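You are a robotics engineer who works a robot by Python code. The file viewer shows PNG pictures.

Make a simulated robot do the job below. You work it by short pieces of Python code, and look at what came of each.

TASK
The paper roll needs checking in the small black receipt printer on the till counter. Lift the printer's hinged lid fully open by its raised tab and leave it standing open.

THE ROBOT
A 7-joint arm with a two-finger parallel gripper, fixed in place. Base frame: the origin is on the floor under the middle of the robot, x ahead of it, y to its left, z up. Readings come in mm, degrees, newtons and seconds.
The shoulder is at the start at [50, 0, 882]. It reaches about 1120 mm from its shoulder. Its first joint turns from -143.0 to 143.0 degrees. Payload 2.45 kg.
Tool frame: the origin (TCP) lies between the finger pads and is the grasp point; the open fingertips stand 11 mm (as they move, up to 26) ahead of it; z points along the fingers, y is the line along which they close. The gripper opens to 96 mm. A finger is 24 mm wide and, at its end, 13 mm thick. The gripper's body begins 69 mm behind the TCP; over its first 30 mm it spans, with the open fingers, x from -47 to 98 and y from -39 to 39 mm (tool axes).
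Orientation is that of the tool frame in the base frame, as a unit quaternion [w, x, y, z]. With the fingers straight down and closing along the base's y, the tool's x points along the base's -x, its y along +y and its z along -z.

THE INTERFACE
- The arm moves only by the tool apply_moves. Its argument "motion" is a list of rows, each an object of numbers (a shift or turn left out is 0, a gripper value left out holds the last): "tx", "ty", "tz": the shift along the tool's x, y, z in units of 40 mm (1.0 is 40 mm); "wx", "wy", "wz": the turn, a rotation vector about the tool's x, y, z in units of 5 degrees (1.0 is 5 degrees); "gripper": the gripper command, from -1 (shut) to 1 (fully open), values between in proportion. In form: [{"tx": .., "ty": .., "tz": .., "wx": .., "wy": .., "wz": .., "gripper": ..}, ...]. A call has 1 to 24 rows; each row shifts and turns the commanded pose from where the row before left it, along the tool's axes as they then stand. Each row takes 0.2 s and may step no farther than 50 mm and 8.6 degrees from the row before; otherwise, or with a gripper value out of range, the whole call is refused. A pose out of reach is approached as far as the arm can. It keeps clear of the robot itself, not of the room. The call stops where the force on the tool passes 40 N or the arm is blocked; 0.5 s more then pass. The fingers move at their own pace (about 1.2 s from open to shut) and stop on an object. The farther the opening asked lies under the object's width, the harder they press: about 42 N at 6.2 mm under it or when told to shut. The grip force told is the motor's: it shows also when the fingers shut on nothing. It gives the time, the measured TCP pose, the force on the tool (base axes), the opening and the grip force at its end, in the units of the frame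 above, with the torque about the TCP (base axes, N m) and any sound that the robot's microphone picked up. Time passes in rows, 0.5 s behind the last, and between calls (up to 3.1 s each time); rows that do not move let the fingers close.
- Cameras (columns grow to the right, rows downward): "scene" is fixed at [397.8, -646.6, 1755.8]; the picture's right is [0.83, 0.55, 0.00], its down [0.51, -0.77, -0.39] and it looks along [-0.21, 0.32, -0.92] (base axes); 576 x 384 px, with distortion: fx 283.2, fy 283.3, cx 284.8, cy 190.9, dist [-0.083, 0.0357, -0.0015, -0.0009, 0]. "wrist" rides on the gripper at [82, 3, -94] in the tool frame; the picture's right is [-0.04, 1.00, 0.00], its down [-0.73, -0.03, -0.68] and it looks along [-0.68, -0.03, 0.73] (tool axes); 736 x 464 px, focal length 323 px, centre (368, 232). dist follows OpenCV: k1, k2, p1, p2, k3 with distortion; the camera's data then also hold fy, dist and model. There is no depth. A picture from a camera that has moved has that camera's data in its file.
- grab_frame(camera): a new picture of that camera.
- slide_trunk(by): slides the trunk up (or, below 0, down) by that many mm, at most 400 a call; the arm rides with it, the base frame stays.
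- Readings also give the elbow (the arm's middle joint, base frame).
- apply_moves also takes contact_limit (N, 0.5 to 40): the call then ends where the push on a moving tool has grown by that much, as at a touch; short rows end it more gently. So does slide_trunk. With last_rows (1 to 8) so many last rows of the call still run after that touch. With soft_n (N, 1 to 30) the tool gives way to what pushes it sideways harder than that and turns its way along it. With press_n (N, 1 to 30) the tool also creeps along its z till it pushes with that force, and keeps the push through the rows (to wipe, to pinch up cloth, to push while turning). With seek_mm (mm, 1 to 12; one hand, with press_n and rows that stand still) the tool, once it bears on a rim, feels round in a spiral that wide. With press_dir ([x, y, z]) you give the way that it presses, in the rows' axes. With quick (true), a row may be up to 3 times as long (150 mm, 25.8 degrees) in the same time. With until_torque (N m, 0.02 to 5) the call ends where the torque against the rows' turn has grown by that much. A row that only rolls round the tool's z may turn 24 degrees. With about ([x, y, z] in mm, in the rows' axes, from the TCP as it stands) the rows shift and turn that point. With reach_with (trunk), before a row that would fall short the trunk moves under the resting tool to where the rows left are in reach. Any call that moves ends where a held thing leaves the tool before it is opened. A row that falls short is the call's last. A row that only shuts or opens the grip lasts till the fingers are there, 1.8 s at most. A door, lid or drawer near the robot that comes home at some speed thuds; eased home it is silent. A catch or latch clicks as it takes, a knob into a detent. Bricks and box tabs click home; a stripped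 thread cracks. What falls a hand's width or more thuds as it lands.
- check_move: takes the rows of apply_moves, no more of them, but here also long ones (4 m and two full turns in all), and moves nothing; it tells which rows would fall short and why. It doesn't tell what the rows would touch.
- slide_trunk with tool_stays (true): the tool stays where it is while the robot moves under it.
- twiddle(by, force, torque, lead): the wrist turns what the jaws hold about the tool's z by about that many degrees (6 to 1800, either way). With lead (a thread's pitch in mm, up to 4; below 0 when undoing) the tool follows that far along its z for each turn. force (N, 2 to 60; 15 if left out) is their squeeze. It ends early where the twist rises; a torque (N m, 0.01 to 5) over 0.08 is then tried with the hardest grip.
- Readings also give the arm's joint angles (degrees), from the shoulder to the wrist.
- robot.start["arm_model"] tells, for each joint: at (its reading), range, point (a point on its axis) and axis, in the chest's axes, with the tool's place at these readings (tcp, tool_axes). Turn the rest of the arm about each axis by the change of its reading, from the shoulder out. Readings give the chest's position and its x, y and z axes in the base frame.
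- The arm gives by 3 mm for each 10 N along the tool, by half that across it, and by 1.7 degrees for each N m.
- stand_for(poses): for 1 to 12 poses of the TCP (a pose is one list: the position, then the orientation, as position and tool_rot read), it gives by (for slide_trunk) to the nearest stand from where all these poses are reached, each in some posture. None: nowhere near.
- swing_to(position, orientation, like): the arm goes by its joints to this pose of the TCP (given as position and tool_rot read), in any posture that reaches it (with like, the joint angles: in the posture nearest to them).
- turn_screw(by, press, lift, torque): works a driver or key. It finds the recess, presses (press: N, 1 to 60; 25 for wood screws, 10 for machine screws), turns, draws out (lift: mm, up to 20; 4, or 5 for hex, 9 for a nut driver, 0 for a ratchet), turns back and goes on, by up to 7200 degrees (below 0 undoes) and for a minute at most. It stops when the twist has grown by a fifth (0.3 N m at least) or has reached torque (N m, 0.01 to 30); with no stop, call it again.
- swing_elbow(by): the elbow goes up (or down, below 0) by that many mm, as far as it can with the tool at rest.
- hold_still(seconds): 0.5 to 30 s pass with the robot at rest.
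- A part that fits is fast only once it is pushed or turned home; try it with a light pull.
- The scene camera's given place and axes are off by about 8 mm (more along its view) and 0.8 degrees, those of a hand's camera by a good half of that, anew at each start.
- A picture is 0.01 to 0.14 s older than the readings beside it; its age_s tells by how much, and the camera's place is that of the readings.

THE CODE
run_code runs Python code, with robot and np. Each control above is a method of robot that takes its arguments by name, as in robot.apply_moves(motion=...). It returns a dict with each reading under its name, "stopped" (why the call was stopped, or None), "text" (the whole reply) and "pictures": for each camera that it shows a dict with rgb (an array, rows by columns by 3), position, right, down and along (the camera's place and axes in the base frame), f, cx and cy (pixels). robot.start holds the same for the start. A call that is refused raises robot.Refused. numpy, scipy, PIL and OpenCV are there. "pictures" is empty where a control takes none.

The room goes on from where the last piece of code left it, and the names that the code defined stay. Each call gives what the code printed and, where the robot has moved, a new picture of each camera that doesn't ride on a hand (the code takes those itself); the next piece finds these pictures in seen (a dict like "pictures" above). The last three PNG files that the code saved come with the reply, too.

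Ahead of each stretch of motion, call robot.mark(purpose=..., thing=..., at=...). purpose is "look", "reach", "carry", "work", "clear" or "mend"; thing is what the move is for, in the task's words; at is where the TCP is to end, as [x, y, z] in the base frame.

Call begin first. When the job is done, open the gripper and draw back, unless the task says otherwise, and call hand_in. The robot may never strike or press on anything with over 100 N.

Request:
begin()

```text
The code runs in /workdir/runs/start0.
time: 0.0
position: [-66.2, -399.6, 1253.4]
tool_rot: [0.0, 0.0, 1.0, 0.001]
wrist_force: [0.6, 0.1, 0.3]
ft_torque: [0.0, 0.04, 0.02]
width: 96.0
gripper_force: 0.0
joint angles: [99.8, 4.2, 2.9, 12.3, -6.3, 39.3, -104.1]
elbow: [-10.5, -180.1, 1473.0]
trunk travel left (down, up): [-542.0, 98.0]
chest position: [0.4, -0.2, 967.2]
chest axes: [[1.0, 0.0, 0.0001], [0.0, 1.0, 0.0], [-0.0001, 0.0, 1.0]]
at 0 s; pictures: scene
```

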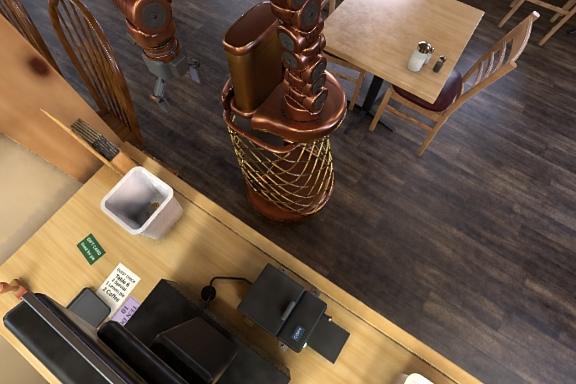

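```python
from PIL import Image
import cv2
print({k:v for k,v in robot.start.items() if k not in('pictures',)})
s=robot.start['pictures']['scene']
print({k:v for k,v in s.items() if k!='rgb'})
im=Image.fromarray(s['rgb'])
im.crop((200,240,380,384)).resize((1260,1008),Image.BICUBIC).save('a.png')
im.resize((1440,960),Image.BICUBIC).save('b.png')
w=robot.grab_frame(camera='wrist')['pictures']['wrist']
print({k:v for k,v in w.items() if k!='rgb'})
Image.fromarray(w['rgb']).save('c.png')
```

```text
{'stopped': None, 'text': 'time: 0.0\nposition: [-66.2, -399.6, 1253.4]\ntool_rot: [0.0, 0.0, 1.0, 0.001]\nwrist_force: [0.6, 0.1, 0.3]\nft_torque: [0.0, 0.04, 0.02]\nwidth: 96.0\ngripper_force: 0.0\njoint angles: [99.8, 4.2, 2.9, 12.3, -6.3, 39.3, -104.1]\nelbow: [-10.5, -180.1, 1473.0]\ntrunk travel left (down, up): [-542.0, 98.0]\nchest position: [0.4, -0.2, 967.2]\nchest axes: [[1.0, 0.0, 0.0001], [0.0, 1.0, 0.0], [-0.0001, 0.0, 1.0]]', 'time': 0.0, 'position': [-66.2, -399.6, 1253.4], 'tool_rot': [0.0, 0.0, 1.0, 0.001], 'wrist_force': [0.6, 0.1, 0.3], 'ft_torque': [0.0, 0.04, 0.02], 'width': 96.0, 'gripper_force': 0.0, 'joint angles': [99.8, 4.2, 2.9, 12.3, -6.3, 39.3, -104.1], 'elbow': [-10.5, -180.1, 1473.0], 'trunk travel left (down, up)': [-542.0, 98.0], 'chest position': [0.4, -0.2, 967.2], 'chest axes': [[1.0, 0.0, 0.0001], [0.0, 1.0, 0.0], [-0.0001, 0.0, 1.0]], 'arm_model': {'at': [99.82, 4.22, 2.86, 12.28, -6.32, 39.34, -104.06], 'range': [[-141.0, 141.0], [-24.0, 37.0], [-36.0, 36.0], [-17.0, 37.0], [-164.0, 164.0], [-39.0, 39.0], [-172.0, 172.0]], 'point': [[50.1, 0.0, -84.9], [47.5, -15.1, 138.5], [38.8, -44.6, 274.4], [-10.2, -177.7, 505.2], [-25.1, -237.3, 538.0], [-65.7, -399.4, 499.5], [-65.7, -399.5, 439.5]], 'axis': [[-0.0001, 0.0, -1.0], [2.9561, -0.5114,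 -0.0002], [-0.3327, -1.9229, -0.4381], [3.9069, -0.7646, 0.389], [-0.2144, -0.8562, 0.47], [2.9102, -0.7285, 0.0003], [0.0, -0.0004, -1.0]], 'slides': [False, False, False, False, False, False, False], 'tcp': [-65.7, -399.5, 287.9], 'tool_axes': [[-1.0, -0.0001, 0.0], [-0.0001, 1.0, -0.0004], [0.0, -0.0004, -1.0]]}}
{'position': array([ 397.8, -646.6, 1755.8]), 'right': array([0.8343, 0.5514, 0.    ]), 'down': array([ 0.5081, -0.7688, -0.3883]), 'along': array([-0.2141,  0.3239, -0.9215]), 'f': 283.2, 'cx': 284.8, 'cy': 190.9, 'fy': 283.3, 'dist': array([-0.083 ,  0.0357, -0.0015, -0.0009,  0.    ]), 'model': 'radial', 'age_s': 0.046}
{'position': array([-147.5, -397.6, 1347.5]), 'right': array([3.870e-02, 9.993e-01, 7.000e-04]), 'down': array([ 0.7337, -0.0289,  0.6789]), 'along': array([ 0.6783, -0.0257, -0.7343]), 'f': 322.8, 'cx': 368.0, 'cy': 232.0, 'age_s': 0.036}
at 0 s; pictures: a.png, b.png, c.png
```

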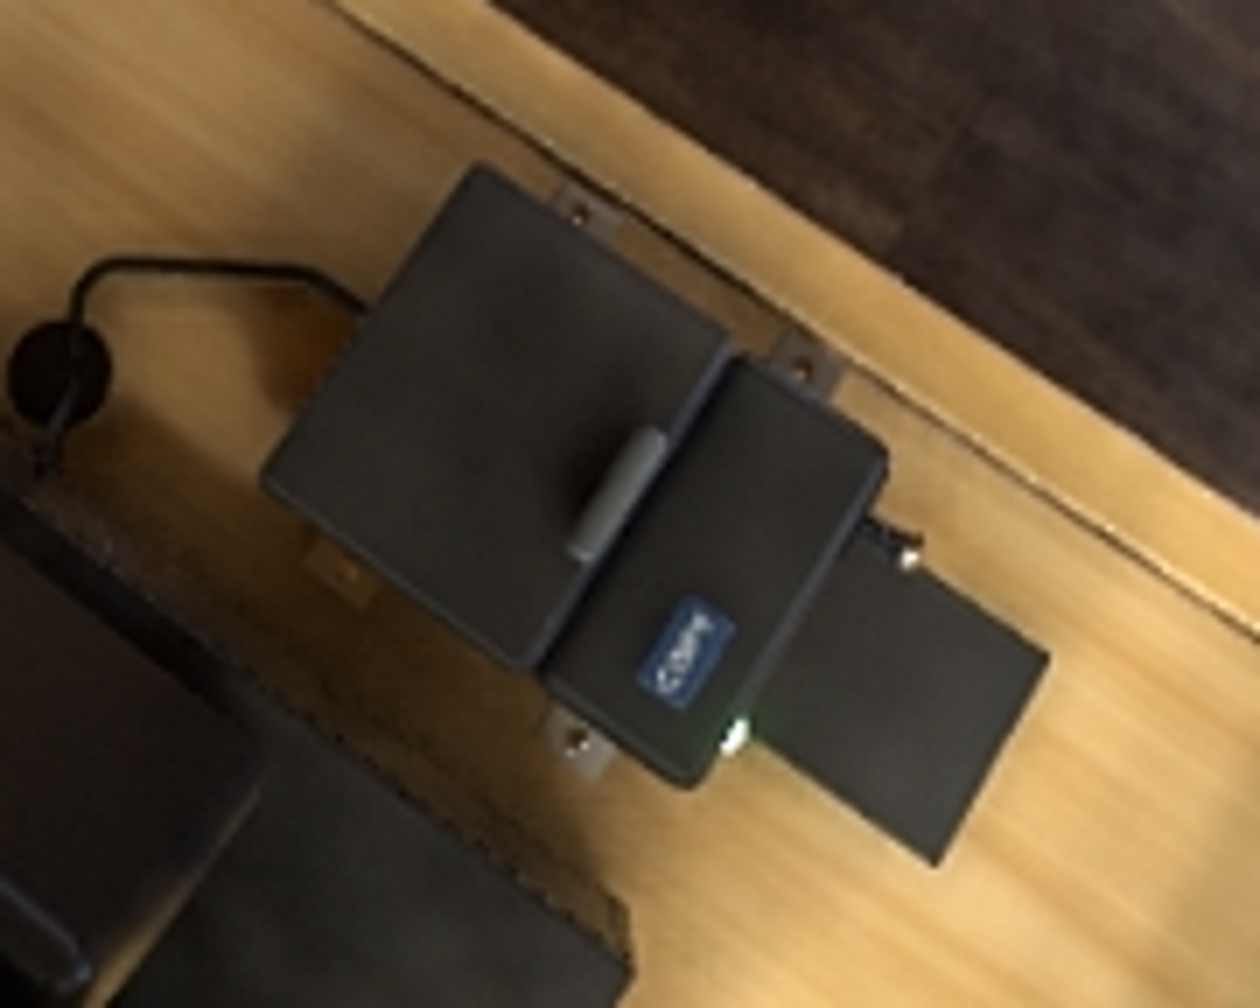

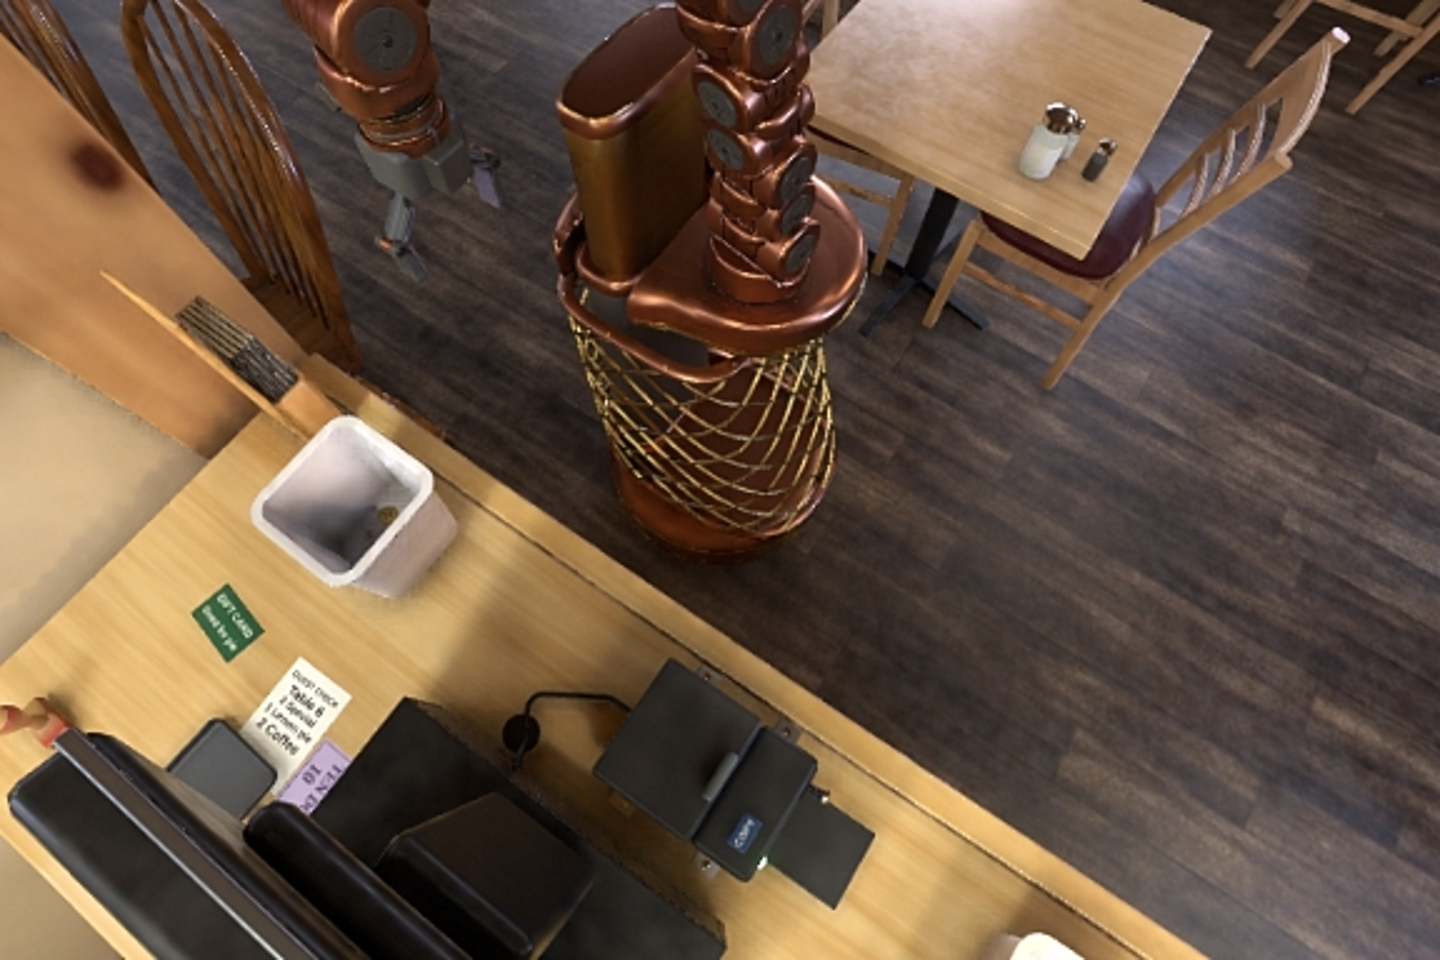

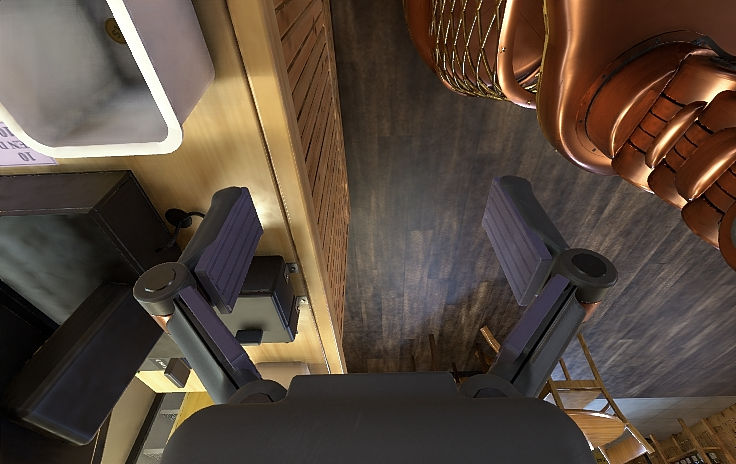

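```python
from scipy.spatial.transform import Rotation as R
def ray(c,u,v):
    if 'dist' in c:
        K=np.array([[c['f'],0,c['cx']],[0,c.get('fy',c['f']),c['cy']],[0,0,1]])
        x,y=cv2.undistortPoints(np.array([[[u,v]]],float),K,np.array(c['dist']))[0,0]
    else: x,y=(u-c['cx'])/c['f'],(v-c['cy'])/c['f']
    d=np.array(c['along'])+x*np.array(c['right'])+y*np.array(c['down'])
    return np.array(c['position'],float),d/np.linalg.norm(d)
def tri(*obs):
    A=np.zeros((3,3));b=np.zeros(3);rs=[ray(*o) for o in obs]
    for p,d in rs:
        M=np.eye(3)-np.outer(d,d);A+=M;b+=M@p
    X=np.linalg.solve(A,b)
    return X.round(1),[round(float(np.linalg.norm(np.cross(X-p,d))),1) for p,d in rs]
def onz(c,u,v,z):
    p,d=ray(c,u,v);return (p+d*(z-p[2])/d[2]).round(1)
def proj(c,X):
    q=np.array(X,float)-c['position'];x,y,z=q@c['right'],q@c['down'],q@c['along'];x/=z;y/=z
    if 'dist' in c:
        k1,k2,p1,p2,k3=c['dist'];r=x*x+y*y;g=1+k1*r+k2*r*r
        x,y=x*g+2*p1*x*y+p2*(r+2*x*x),y*g+p1*(r+2*y*y)+2*p2*x*y
    return np.array([c['cx']+c['f']*x,c['cy']+c.get('fy',c['f'])*y])
def crop(c,box,k,name,gam=1.0):
    a=(255*(c['rgb']/255.)**gam).astype(np.uint8)
    Image.fromarray(a).crop(box).resize(((box[2]-box[0])*k,(box[3]-box[1])*k),Image.BICUBIC).save(name)
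s0=s;w0=w
crop(w0,(160,190,330,370),6,'a.png',0.6)
crop(s0,(220,250,360,370),9,'b.png',0.6)
```

```text
at 0 s; pictures: a.png, b.png
```

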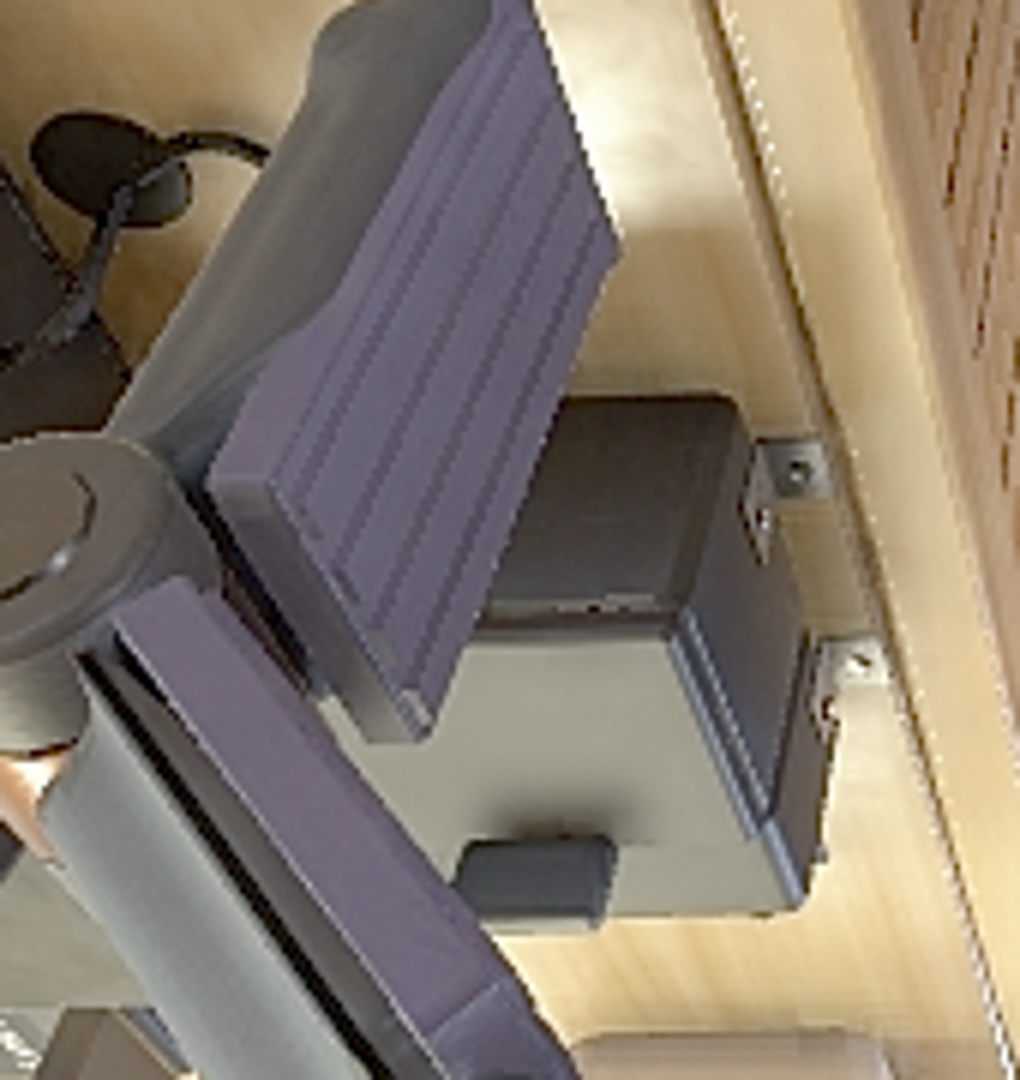

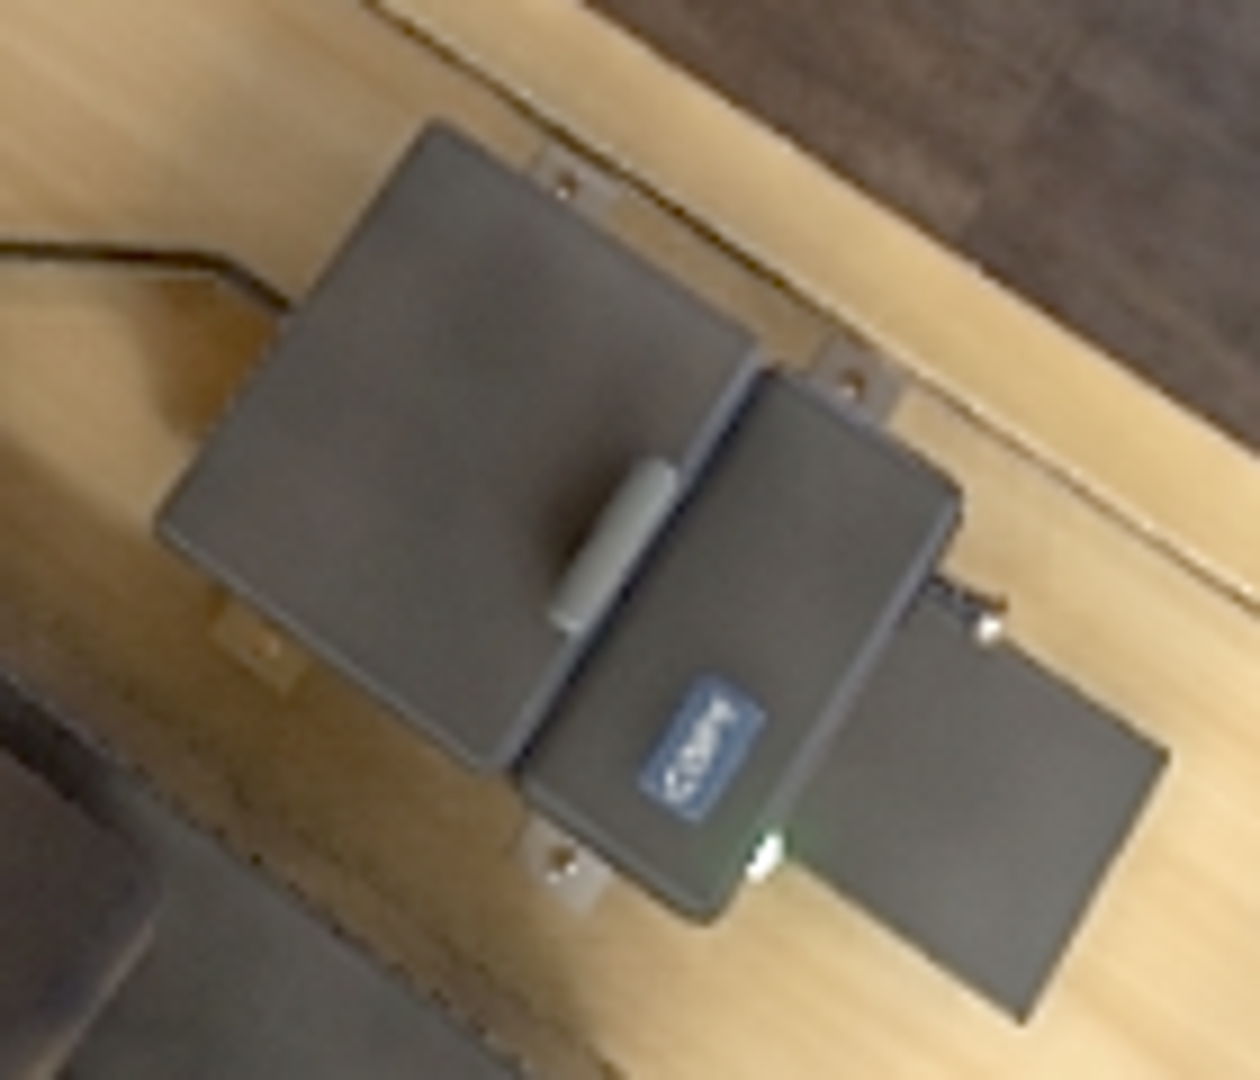

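```python
W=lambda x,y:(w0,160+x/6-.5,190+y/6-.5)
S=lambda x,y:(s0,220+x/9-.5,250+y/9-.5)
for n,a,b in [('screw1',(797,472),(567,185)),('screw2',(860,664),(852,383)),('lid rear +y',(668,638),(435,122)),('lid front +y',(752,840),(757,345)),('front+y',(795,908),(955,497)),('tab +y top',(598,922),(662,465))]:
    print(n,tri(W(*a),S(*b)))
print('grommet',tri(W(110,170),(s0,208.3,293.2)))
```

```text
screw1 (array([ 334.6, -565. ,  925.6]), [1.4, 1.4])
screw2 (array([ 442.9, -565. ,  924.6]), [0.4, 0.4])
lid rear +y (array([ 300.3, -579.8, 1016.7]), [1.0, 1.0])
lid front +y (array([ 410.3, -580.3, 1015.8]), [0.2, 0.2])
front+y (array([ 478.7, -583. , 1001.9]), [0.4, 0.4])
tab +y top (array([ 405.3, -622.1, 1045.9]), [0.2, 0.2])
grommet (array([ 196.8, -733.9,  926. ]), [1.8, 1.8])
at 0 s; pictures: none, as the robot has not moved
```

```python
for n,b,z in [('rear -y',(158,525),1016),('front -y',(490,772),1016),('tab-y',(562,620),1045),('tab+y',(662,465),1045),('tab a',(548,610),1045),('tab b',(577,632),1045),('tab c',(645,455),1045),('tab d',(680,478),1045),('copy',(700,750),1003),('fr-y',(705,925),1002)]:
    print(n,onz(*S(*b),z))
crop(w0,(0,150,300,464),4,'a.png',0.55)
crop(s0,(0,240,300,384),5,'b.png',0.55)
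```

```text
rear -y [ 299.9 -710.3 1016. ]
front -y [ 409.8 -711.3 1016. ]
tab-y [ 404.5 -668.5 1045. ]
tab+y [ 405.2 -622.3 1045. ]
tab a [ 400.1 -668.5 1045. ]
tab b [ 409.3 -668.8 1045. ]
tab c [ 400.1 -622.6 1045. ]
tab d [ 411.  -622.4 1045. ]
copy [ 454.2 -676.8 1003. ]
fr-y [ 478.6 -712.2 1002. ]
at 0 s; pictures: a.png, b.png
```

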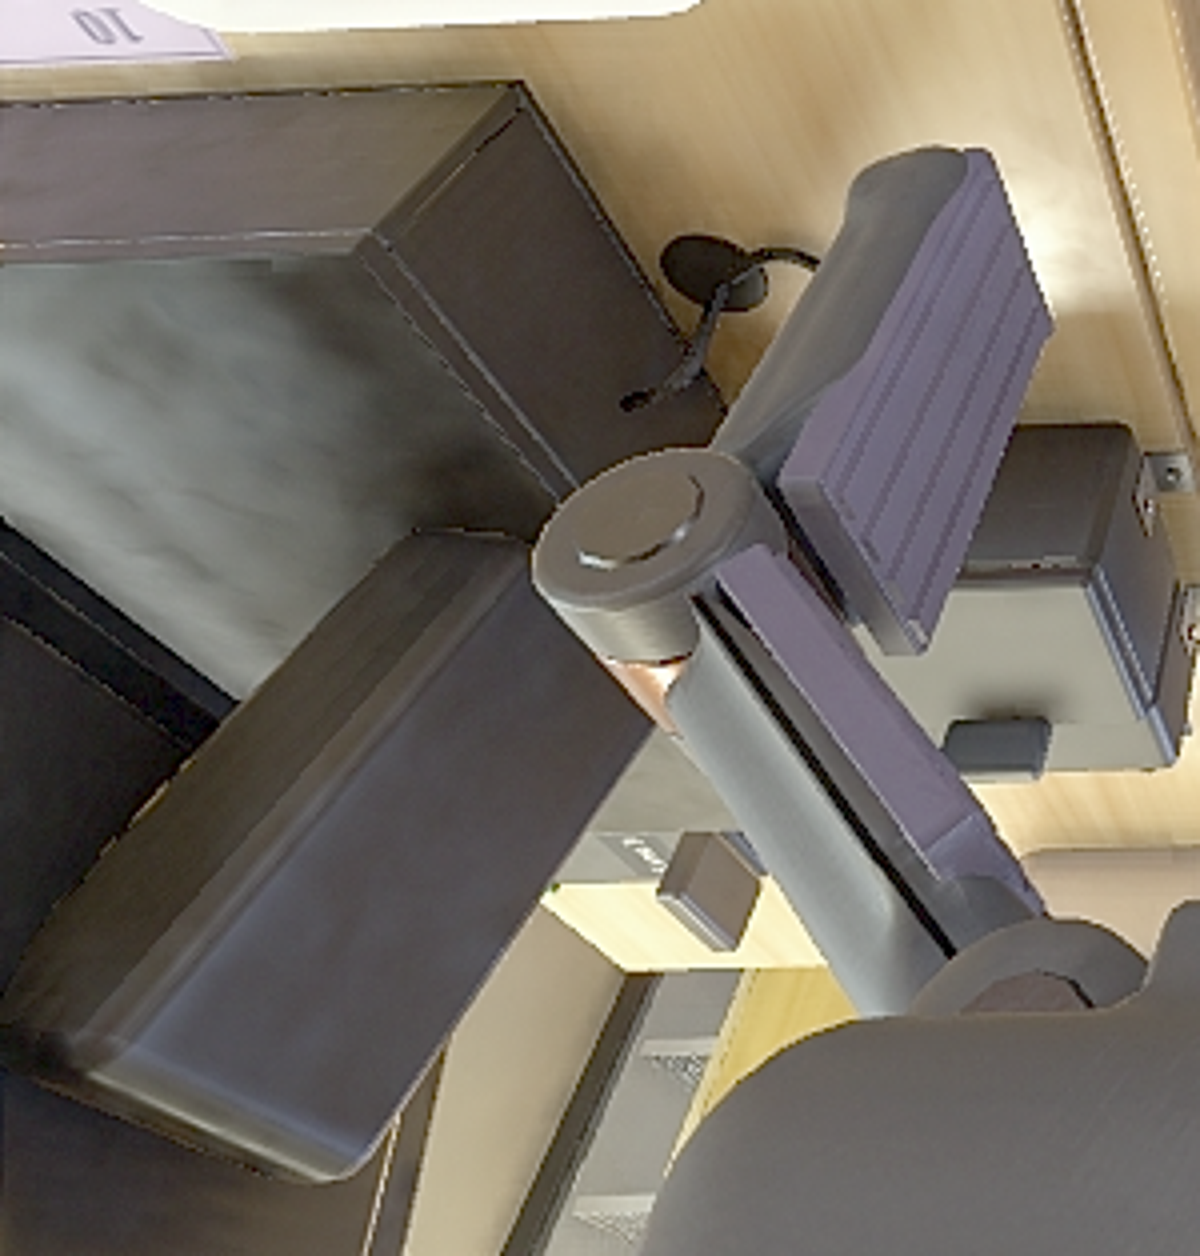

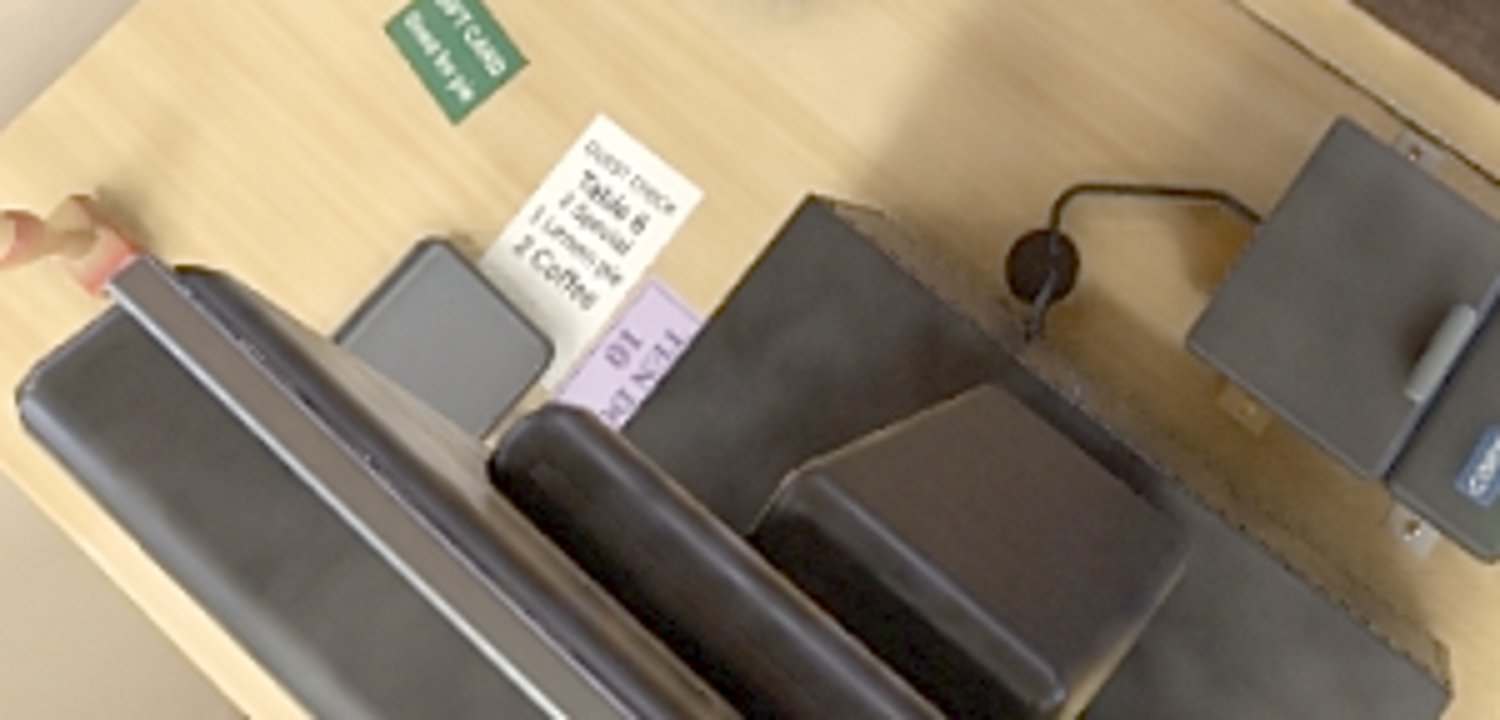

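```python
# neighbours
print('jar corner',tri((w0,176,148),(s0,172,192)))
print('till top corner',tri((w0,362/4,150+245/4),(s0,812/5,240+197/5)))
print('stand top',tri((w0,340/4,150+1170/4),(s0,1060/5,240+700/5)),tri((w0,80/4,150+1060/4),(s0,815/5,240+475/5)))
def q2R(q): return R.from_quat([q[1],q[2],q[3],q[0]])
def R2q(r): x,y,z,w_=r.as_quat();return [float(w_),float(x),float(y),float(z)]
def pose(r): return np.array(r['position'],float),q2R(r['tool_rot'])
def rows_from(p,r,poses,grips=None):
    out=[]
    for i,(p2,r2) in enumerate(poses):
        t=r.inv().apply(p2-p)/40;w_=np.degrees((r.inv()*r2).as_rotvec())/5
        d=dict(zip(('tx','ty','tz','wx','wy','wz'),map(float,[*t,*w_])))
        if grips is not None and grips[i] is not None:d['gripper']=float(grips[i])
        out.append(d);p,r=p2,r2
    return out
def Rg(th):
    t=np.radians(th);z=np.array([0,-np.cos(t),-np.sin(t)]);x=np.array([0,-np.sin(t),np.cos(t)])
    return R.from_matrix(np.c_[x,np.cross(z,x),z])
def arc(p,r,H,a,ax=np.array([0,-1.,0])):
    Q=R.from_rotvec(ax*np.radians(a));return H+Q.apply(p-H),Q*r
p0,r0=pose(robot.start)
H=np.array([302,-645,1005.])
for th in (25,35,45):
    rg=Rg(th);pg=np.array([405,-634,1044.]);pre=pg-rg.apply([0,0,75])+[0,0,15]
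    ps=[(pre,rg),(pg,rg)]+[arc(pg,rg,H,a) for a in (20,40,60,80,100,115)]
    ps.append((ps[-1][0]-ps[-1][1].apply([0,0,90]),ps[-1][1]))
    print(th,robot.check_move(motion=rows_from(p0,r0,ps))['text'])
    print(robot.stand_for(poses=[[*map(float,p),*R2q(r)] for p,r in ps])['text'])
```

```text
jar corner (array([  -7.9, -576.6, 1076.4]), [3.3, 3.3])
till top corner (array([ 102.3, -763.8, 1023. ]), [1.6, 1.6])
stand top (array([ 358.6, -810. , 1215.5]), [2.1, 2.1]) (array([ 242.6, -806.2, 1216.9]), [4.7, 4.7])
25 would fall short: row 9 (row 9: joint 4 at its end (1 is at the shoulder); short by 61.0 mm and 0.0 degrees; the last pose is in reach with the trunk moved by -200.0 mm; with reach_with the robot looks for a place from which the rows are in reach)
by: -200.0
35 would fall short: row 9 (row 9: joint 3, 4 at its end (1 is at the shoulder); short by 20.0 mm and 0.0 degrees; the last pose is in reach with the trunk moved by -150.0 mm; with reach_with the robot looks for a place from which the rows are in reach)
by: -200.0
45 every row is in reach
by: 0.0
at 0 s; pictures: scene
```

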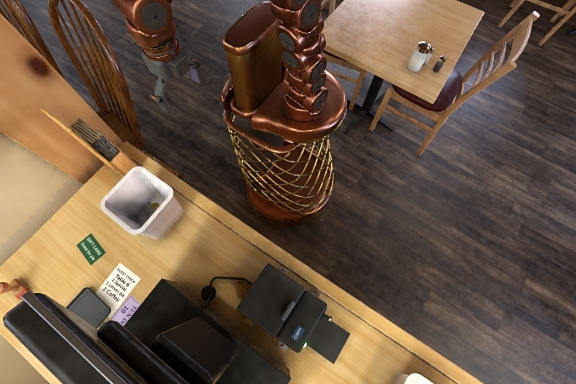

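```python
rg=Rg(35);pg=np.array([405,-634,1044.]);pre=pg-rg.apply([0,0,70])+[0,0,10]
def ease(n,a=0.25):
    t=(np.arange(n)+.5)/n;v=np.minimum(1,np.minimum(t,1-t)/a);return np.cumsum(v)/v.sum()
def path(p,r,p2,r2,n,ctrl=None):
    c=(p+p2)/2 if ctrl is None else np.array(ctrl,float);rv=(r.inv()*r2).as_rotvec()
    return [((1-u)**2*p+2*u*(1-u)*c+u*u*p2,r*R.from_rotvec(rv*u)) for u in ease(n)]
G=lambda mm:mm/48-1
ps=path(p0,r0,pre,rg,22,ctrl=[290,-480,1230])
rows=rows_from(p0,r0,ps,[G(44) if i>=8 else None for i in range(22)])
c=robot.check_move(motion=rows)['text'];print(c)
if 'every row' in c:
    robot.mark(purpose='reach',thing="the raised tab of the printer's lid",at=pre.round().tolist())
    r=robot.apply_moves(motion=rows);print(r['text'])
    w1=robot.grab_frame(camera='wrist')['pictures']['wrist']
    crop(w1,(0,0,736,464),2,'a.png',0.7)
```

```text
every row is in reach
time: 5.0
position: [405.3, -577.1, 1095.5]
tool_rot: [0.326, 0.627, -0.627, 0.326]
wrist_force: [0.3, 0.3, 0.3]
ft_torque: [0.04, 0.0, -0.01]
width: 44.0
gripper_force: 0.1
joint angles: [68.7, 7.4, -23.2, 20.6, -3.4, 10.1, -120.1]
elbow: [314.5, -171.6, 1319.8]
joints allow a turn about the tool's z of: [310.0, -80.0]
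trunk travel left (down, up): [-542.0, 98.0]
chest position: [0.5, -0.3, 966.8]
chest axes: [[1.0, 0.0, 0.0], [0.0, 1.0, 0.0001], [0.0, -0.0001, 1.0]]
at 5 s; pictures: scene, a.png
```

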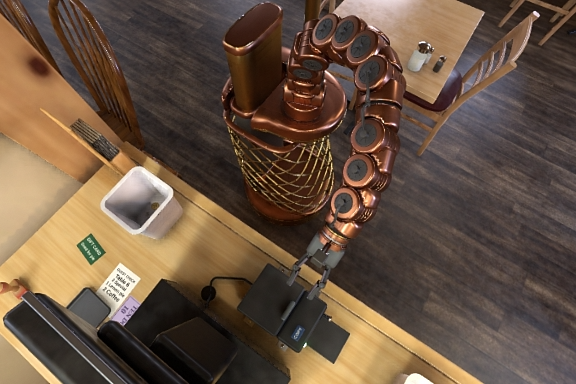

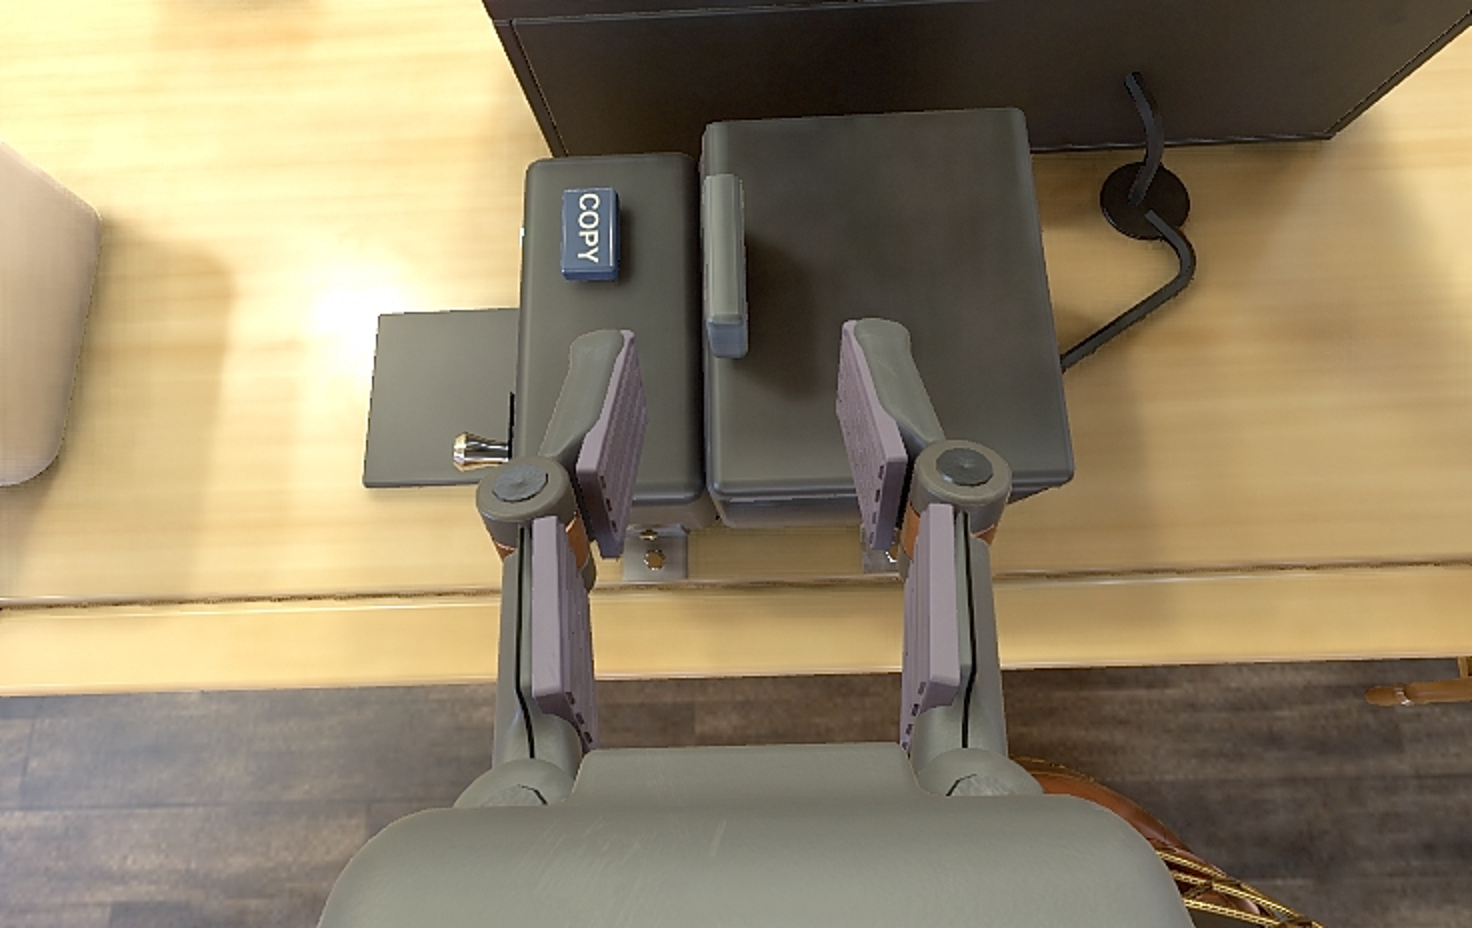

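```python
r1=r
print({k:v for k,v in w1.items() if k!='rgb'})
V=lambda x,y:(w1,x/2-.5,y/2-.5)
for n,a,b,c in [('screw2',(860,664),(852,383),(655,559)),('lid rear +y',(668,638),(435,122),(1069,473)),('lid front +y',(752,840),(757,345),(713,487)),('tab +y top',(598,922),(662,465),(727,317))]:
    print(n,tri(W(*a),S(*b),V(*c)),tri(W(*a),V(*c)))
for n,c,z in [('rear-y',(1022,110),1016),('front-y',(707,124),1016),('rear+y',(1072,476),1016),('front+y',(710,490),1016),('tab',(706,176),1045),('tab',(741,175),1045),('tab',(708,321),1045),('tab',(747,320),1045),('tabfoot',(728,358),1016)]:
    print(n,onz(*V(*c),z))
p1,rr1=pose(r1)
for y in(-22,22):
  for z in (20,23,26):
    print(y,z,(proj(w1,p1+rr1.apply([12,y,z]))+.5)*2,(proj(w1,p1+rr1.apply([-12,y,z]))+.5)*2)
crop(w1,(280,40,560,300),5,'a.png',0.6)
crop(w0,(225,270,305,355),14,'b.png',0.6)
```

```text
{'position': array([ 404.1, -547.9, 1218.2]), 'right': array([-0.9991,  0.0223, -0.0342]), 'down': array([ 0.029 ,  0.9769, -0.212 ]), 'along': array([ 0.0287, -0.2127, -0.9767]), 'f': 322.8, 'cx': 368.0, 'cy': 232.0, 'age_s': 0.037}
screw2 (array([ 446.8, -566.8,  922.9]), [1.4, 4.2, 5.1]) (array([ 452.3, -568.6,  917.8]), [1.3, 1.3])
lid rear +y (array([ 302.8, -582.4, 1014.8]), [0.6, 4.3, 4.7]) (array([ 305. , -584.8, 1013.1]), [2.0, 2.0])
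lid front +y (array([ 413.9, -582.2, 1014.6]), [1.2, 4.2, 4.9]) (array([ 418.5, -584.6, 1010.8]), [1.3, 1.3])
tab +y top (array([ 407.9, -624.4, 1046.6]), [2.4, 3.4, 5.0]) (array([ 411.5, -627.1, 1043.5]), [2.8, 2.8])
rear-y [ 305.2 -718.9 1016. ]
front-y [ 418.1 -718.8 1016. ]
rear+y [ 305.  -585.3 1016. ]
front+y [ 418.8 -584.  1016. ]
tab [ 416.6 -676.  1045. ]
tab [ 406.  -675.9 1045. ]
tab [ 416.6 -628.5 1045. ]
tab [ 405.4 -628.3 1045. ]
tabfoot [ 412.2 -628.5 1016. ]
-22 20 [639.66604979 347.71832643] [654.47403796 436.58375998]
-22 23 [641.27012161 339.93727062] [655.69108224 428.34478745]
-22 26 [642.82281396 332.40544716] [656.87325986 420.34185024]
22 20 [853.69369211 340.357166  ] [845.16458493 430.78636026]
22 23 [851.79657045 332.62384796] [843.5973804  422.56321034]
22 26 [849.96077726 325.14052576] [842.07544544 414.5775907 ]
at 5 s; pictures: a.png, b.png
```

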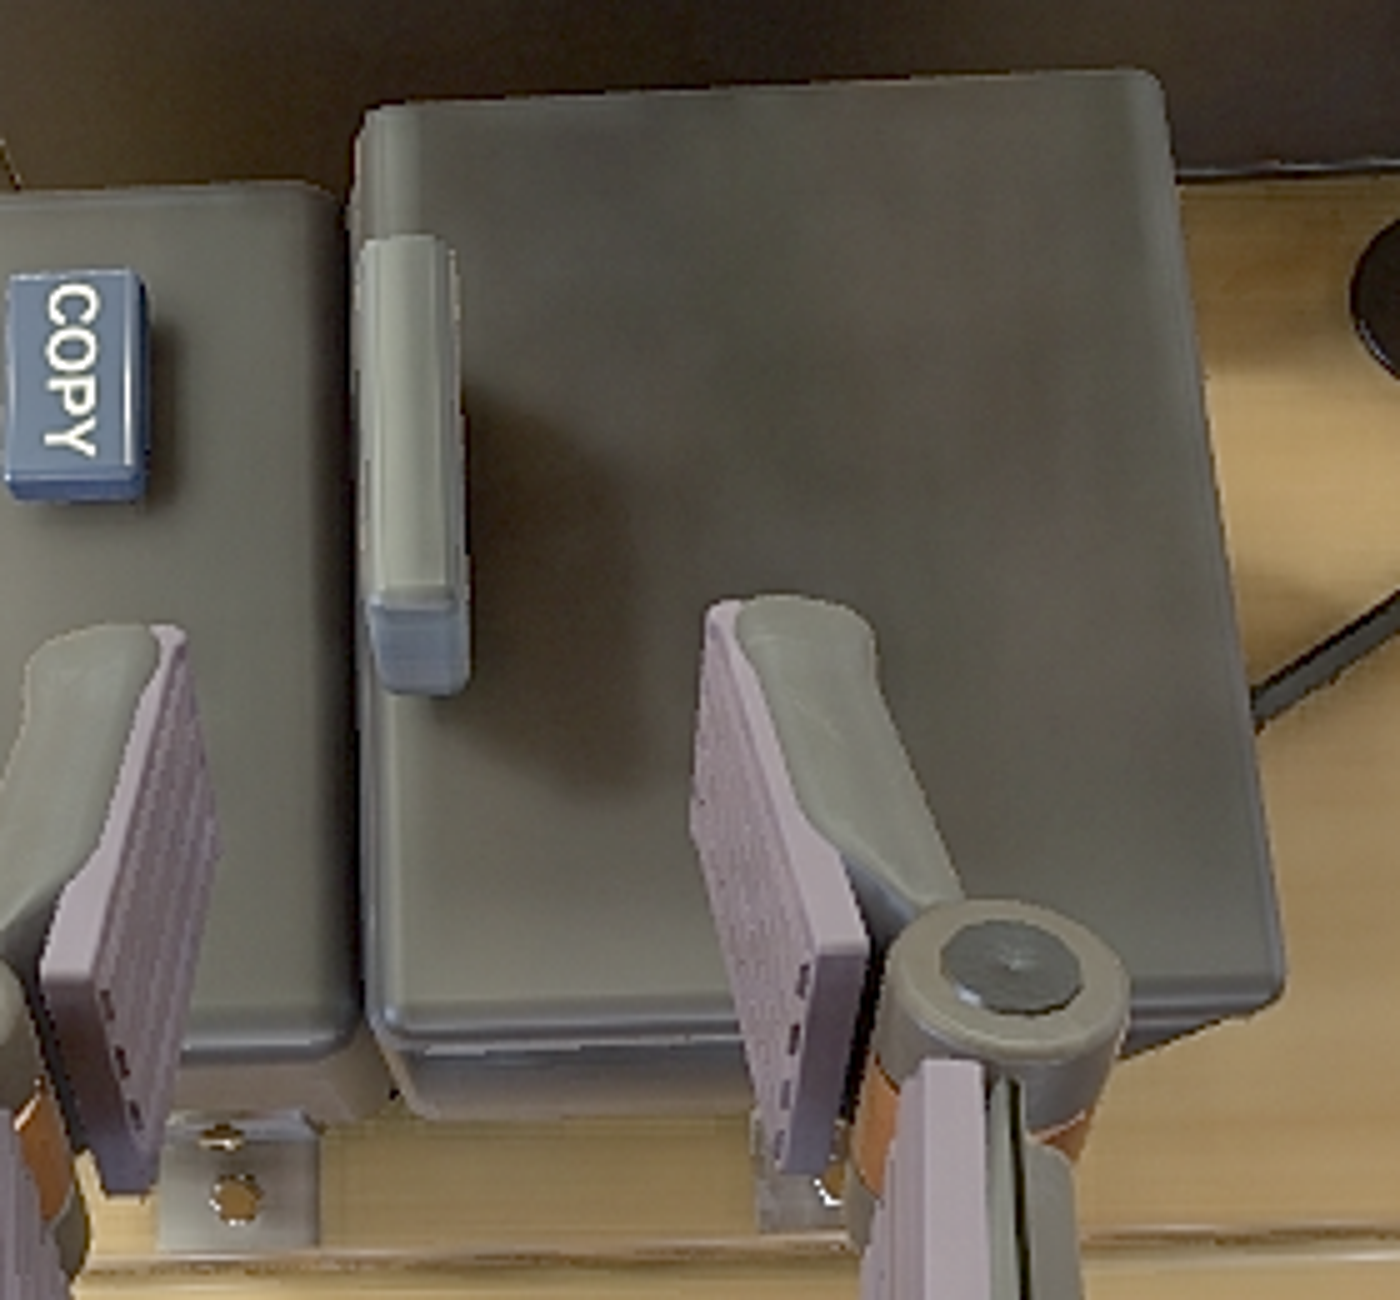

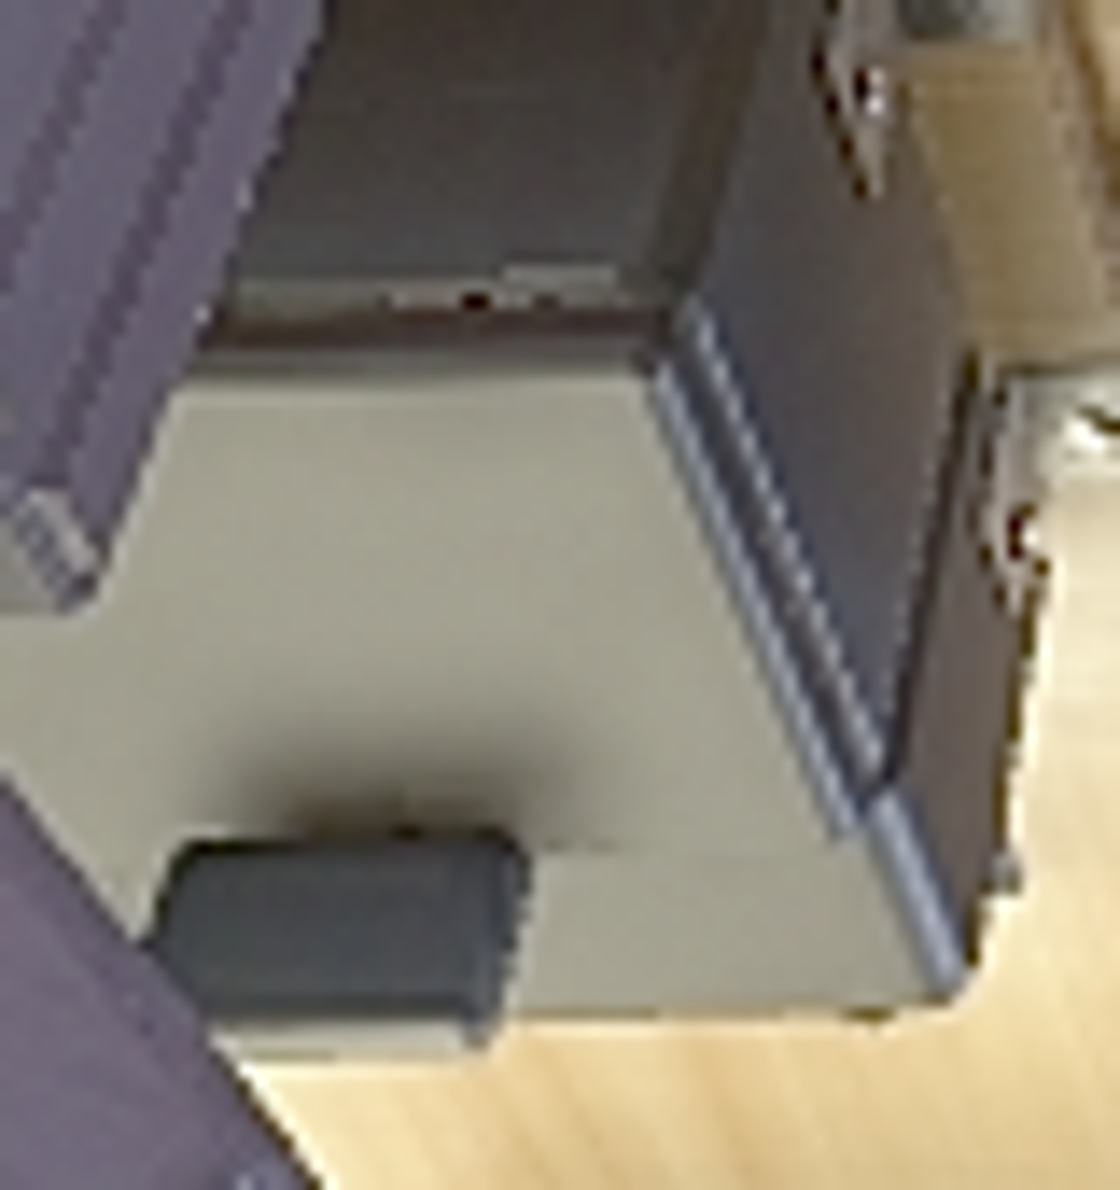

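```python
pg=np.array([409,-640,1044.5])
robot.mark(purpose='reach',thing="the raised tab of the printer's lid",at=pg.tolist())
ps=path(p1,rr1,pg,rg,8)
r=robot.apply_moves(motion=rows_from(p1,rr1,ps,[G(32)]*8));print(r['text']);r2=r
w2=robot.grab_frame(camera='wrist')['pictures']['wrist']
crop(w2,(0,0,736,464),2,'a.png',0.7)
```

```text
time: 7.1
position: [410.1, -641.0, 1044.8]
tool_rot: [-0.326, -0.627, 0.627, -0.327]
wrist_force: [0.3, -0.1, 0.0]
ft_torque: [0.0, 0.0, -0.04]
width: 32.0
gripper_force: 0.0
joint angles: [80.2, 10.7, -26.9, 17.0, -4.3, 10.1, -116.9]
elbow: [320.0, -234.3, 1271.6]
joints allow a turn about the tool's z of: [290.0, -80.0]
trunk travel left (down, up): [-542.0, 98.0]
chest position: [0.6, -0.3, 966.8]
chest axes: [[1.0, 0.0002, -0.0001], [-0.0002, 1.0, 0.0], [0.0001, 0.0, 1.0]]
at 7 s; pictures: scene, a.png
```

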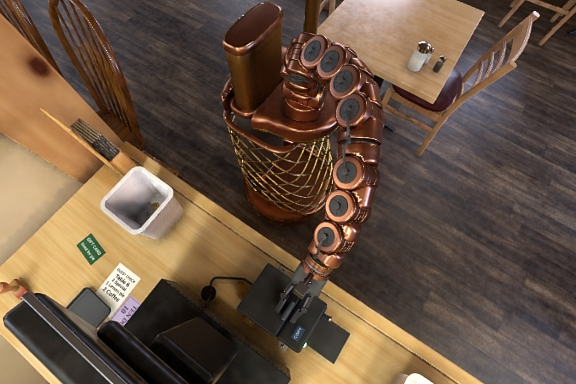

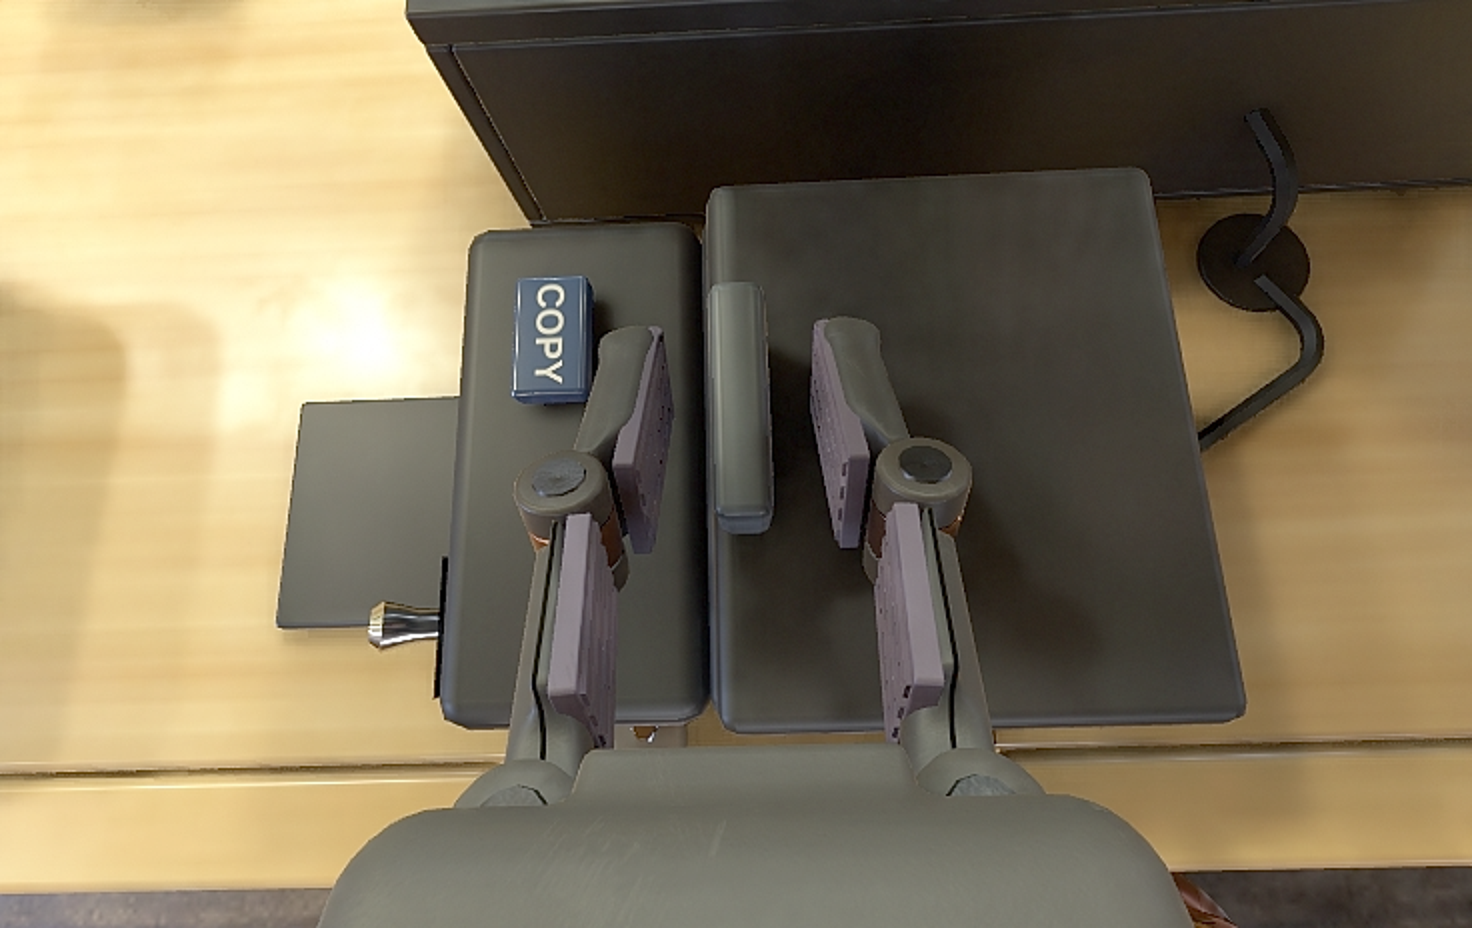

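```python
U=lambda x,y:(w2,x/2-.5,y/2-.5)
for n,a,b in [('rear-y',(1022,110),(1146,170)),('front-y',(707,124),(710,189)),('rear+y',(1072,478),(1244,714)),('tab-y',(723,175),(736,283)),('tab+y',(727,320),(745,516)),('copy',(566,191),(518,280))]:
    print(n,tri(V(*a),U(*b)))
r=robot.apply_moves(motion=[{'gripper':-1}]);print(r['text']);r3=r
w3=robot.grab_frame(camera='wrist')['pictures']['wrist']
crop(w3,(0,0,736,464),2,'a.png',0.7)
```

```text
rear-y (array([ 310.3, -709.9, 1027.9]), [0.9, 0.9])
front-y (array([ 416.3, -719.1, 1015.8]), [1.8, 1.8])
rear+y (array([ 303.2, -585.6, 1015.8]), [1.8, 1.8])
tab-y (array([ 409.5, -675.4, 1046.4]), [1.9, 1.9])
tab+y (array([ 409.1, -627.8, 1047. ]), [2.0, 2.0])
copy (array([ 473.5, -706.5,  996.8]), [1.6, 1.6])
time: 8.1
position: [409.5, -640.3, 1045.9]
tool_rot: [0.326, 0.628, -0.627, 0.327]
wrist_force: [1.4, -0.3, 0.2]
mean force: [0.87, 0.03, -0.01]
ft_torque: [-0.03, -0.03, 0.06]
width: 11.9
gripper_force: 36.8
joint angles: [80.2, 10.7, -26.8, 17.0, -4.4, 10.1, -117.0]
elbow: [319.6, -236.7, 1269.7]
joints allow a turn about the tool's z of: [290.0, -80.0]
trunk travel left (down, up): [-542.0, 98.0]
chest position: [0.6, -0.3, 966.8]
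chest axes: [[1.0, 0.0001, -0.0001], [-0.0001, 1.0, 0.0001], [0.0001, -0.0001, 1.0]]
at 8 s; pictures: scene, a.png
```

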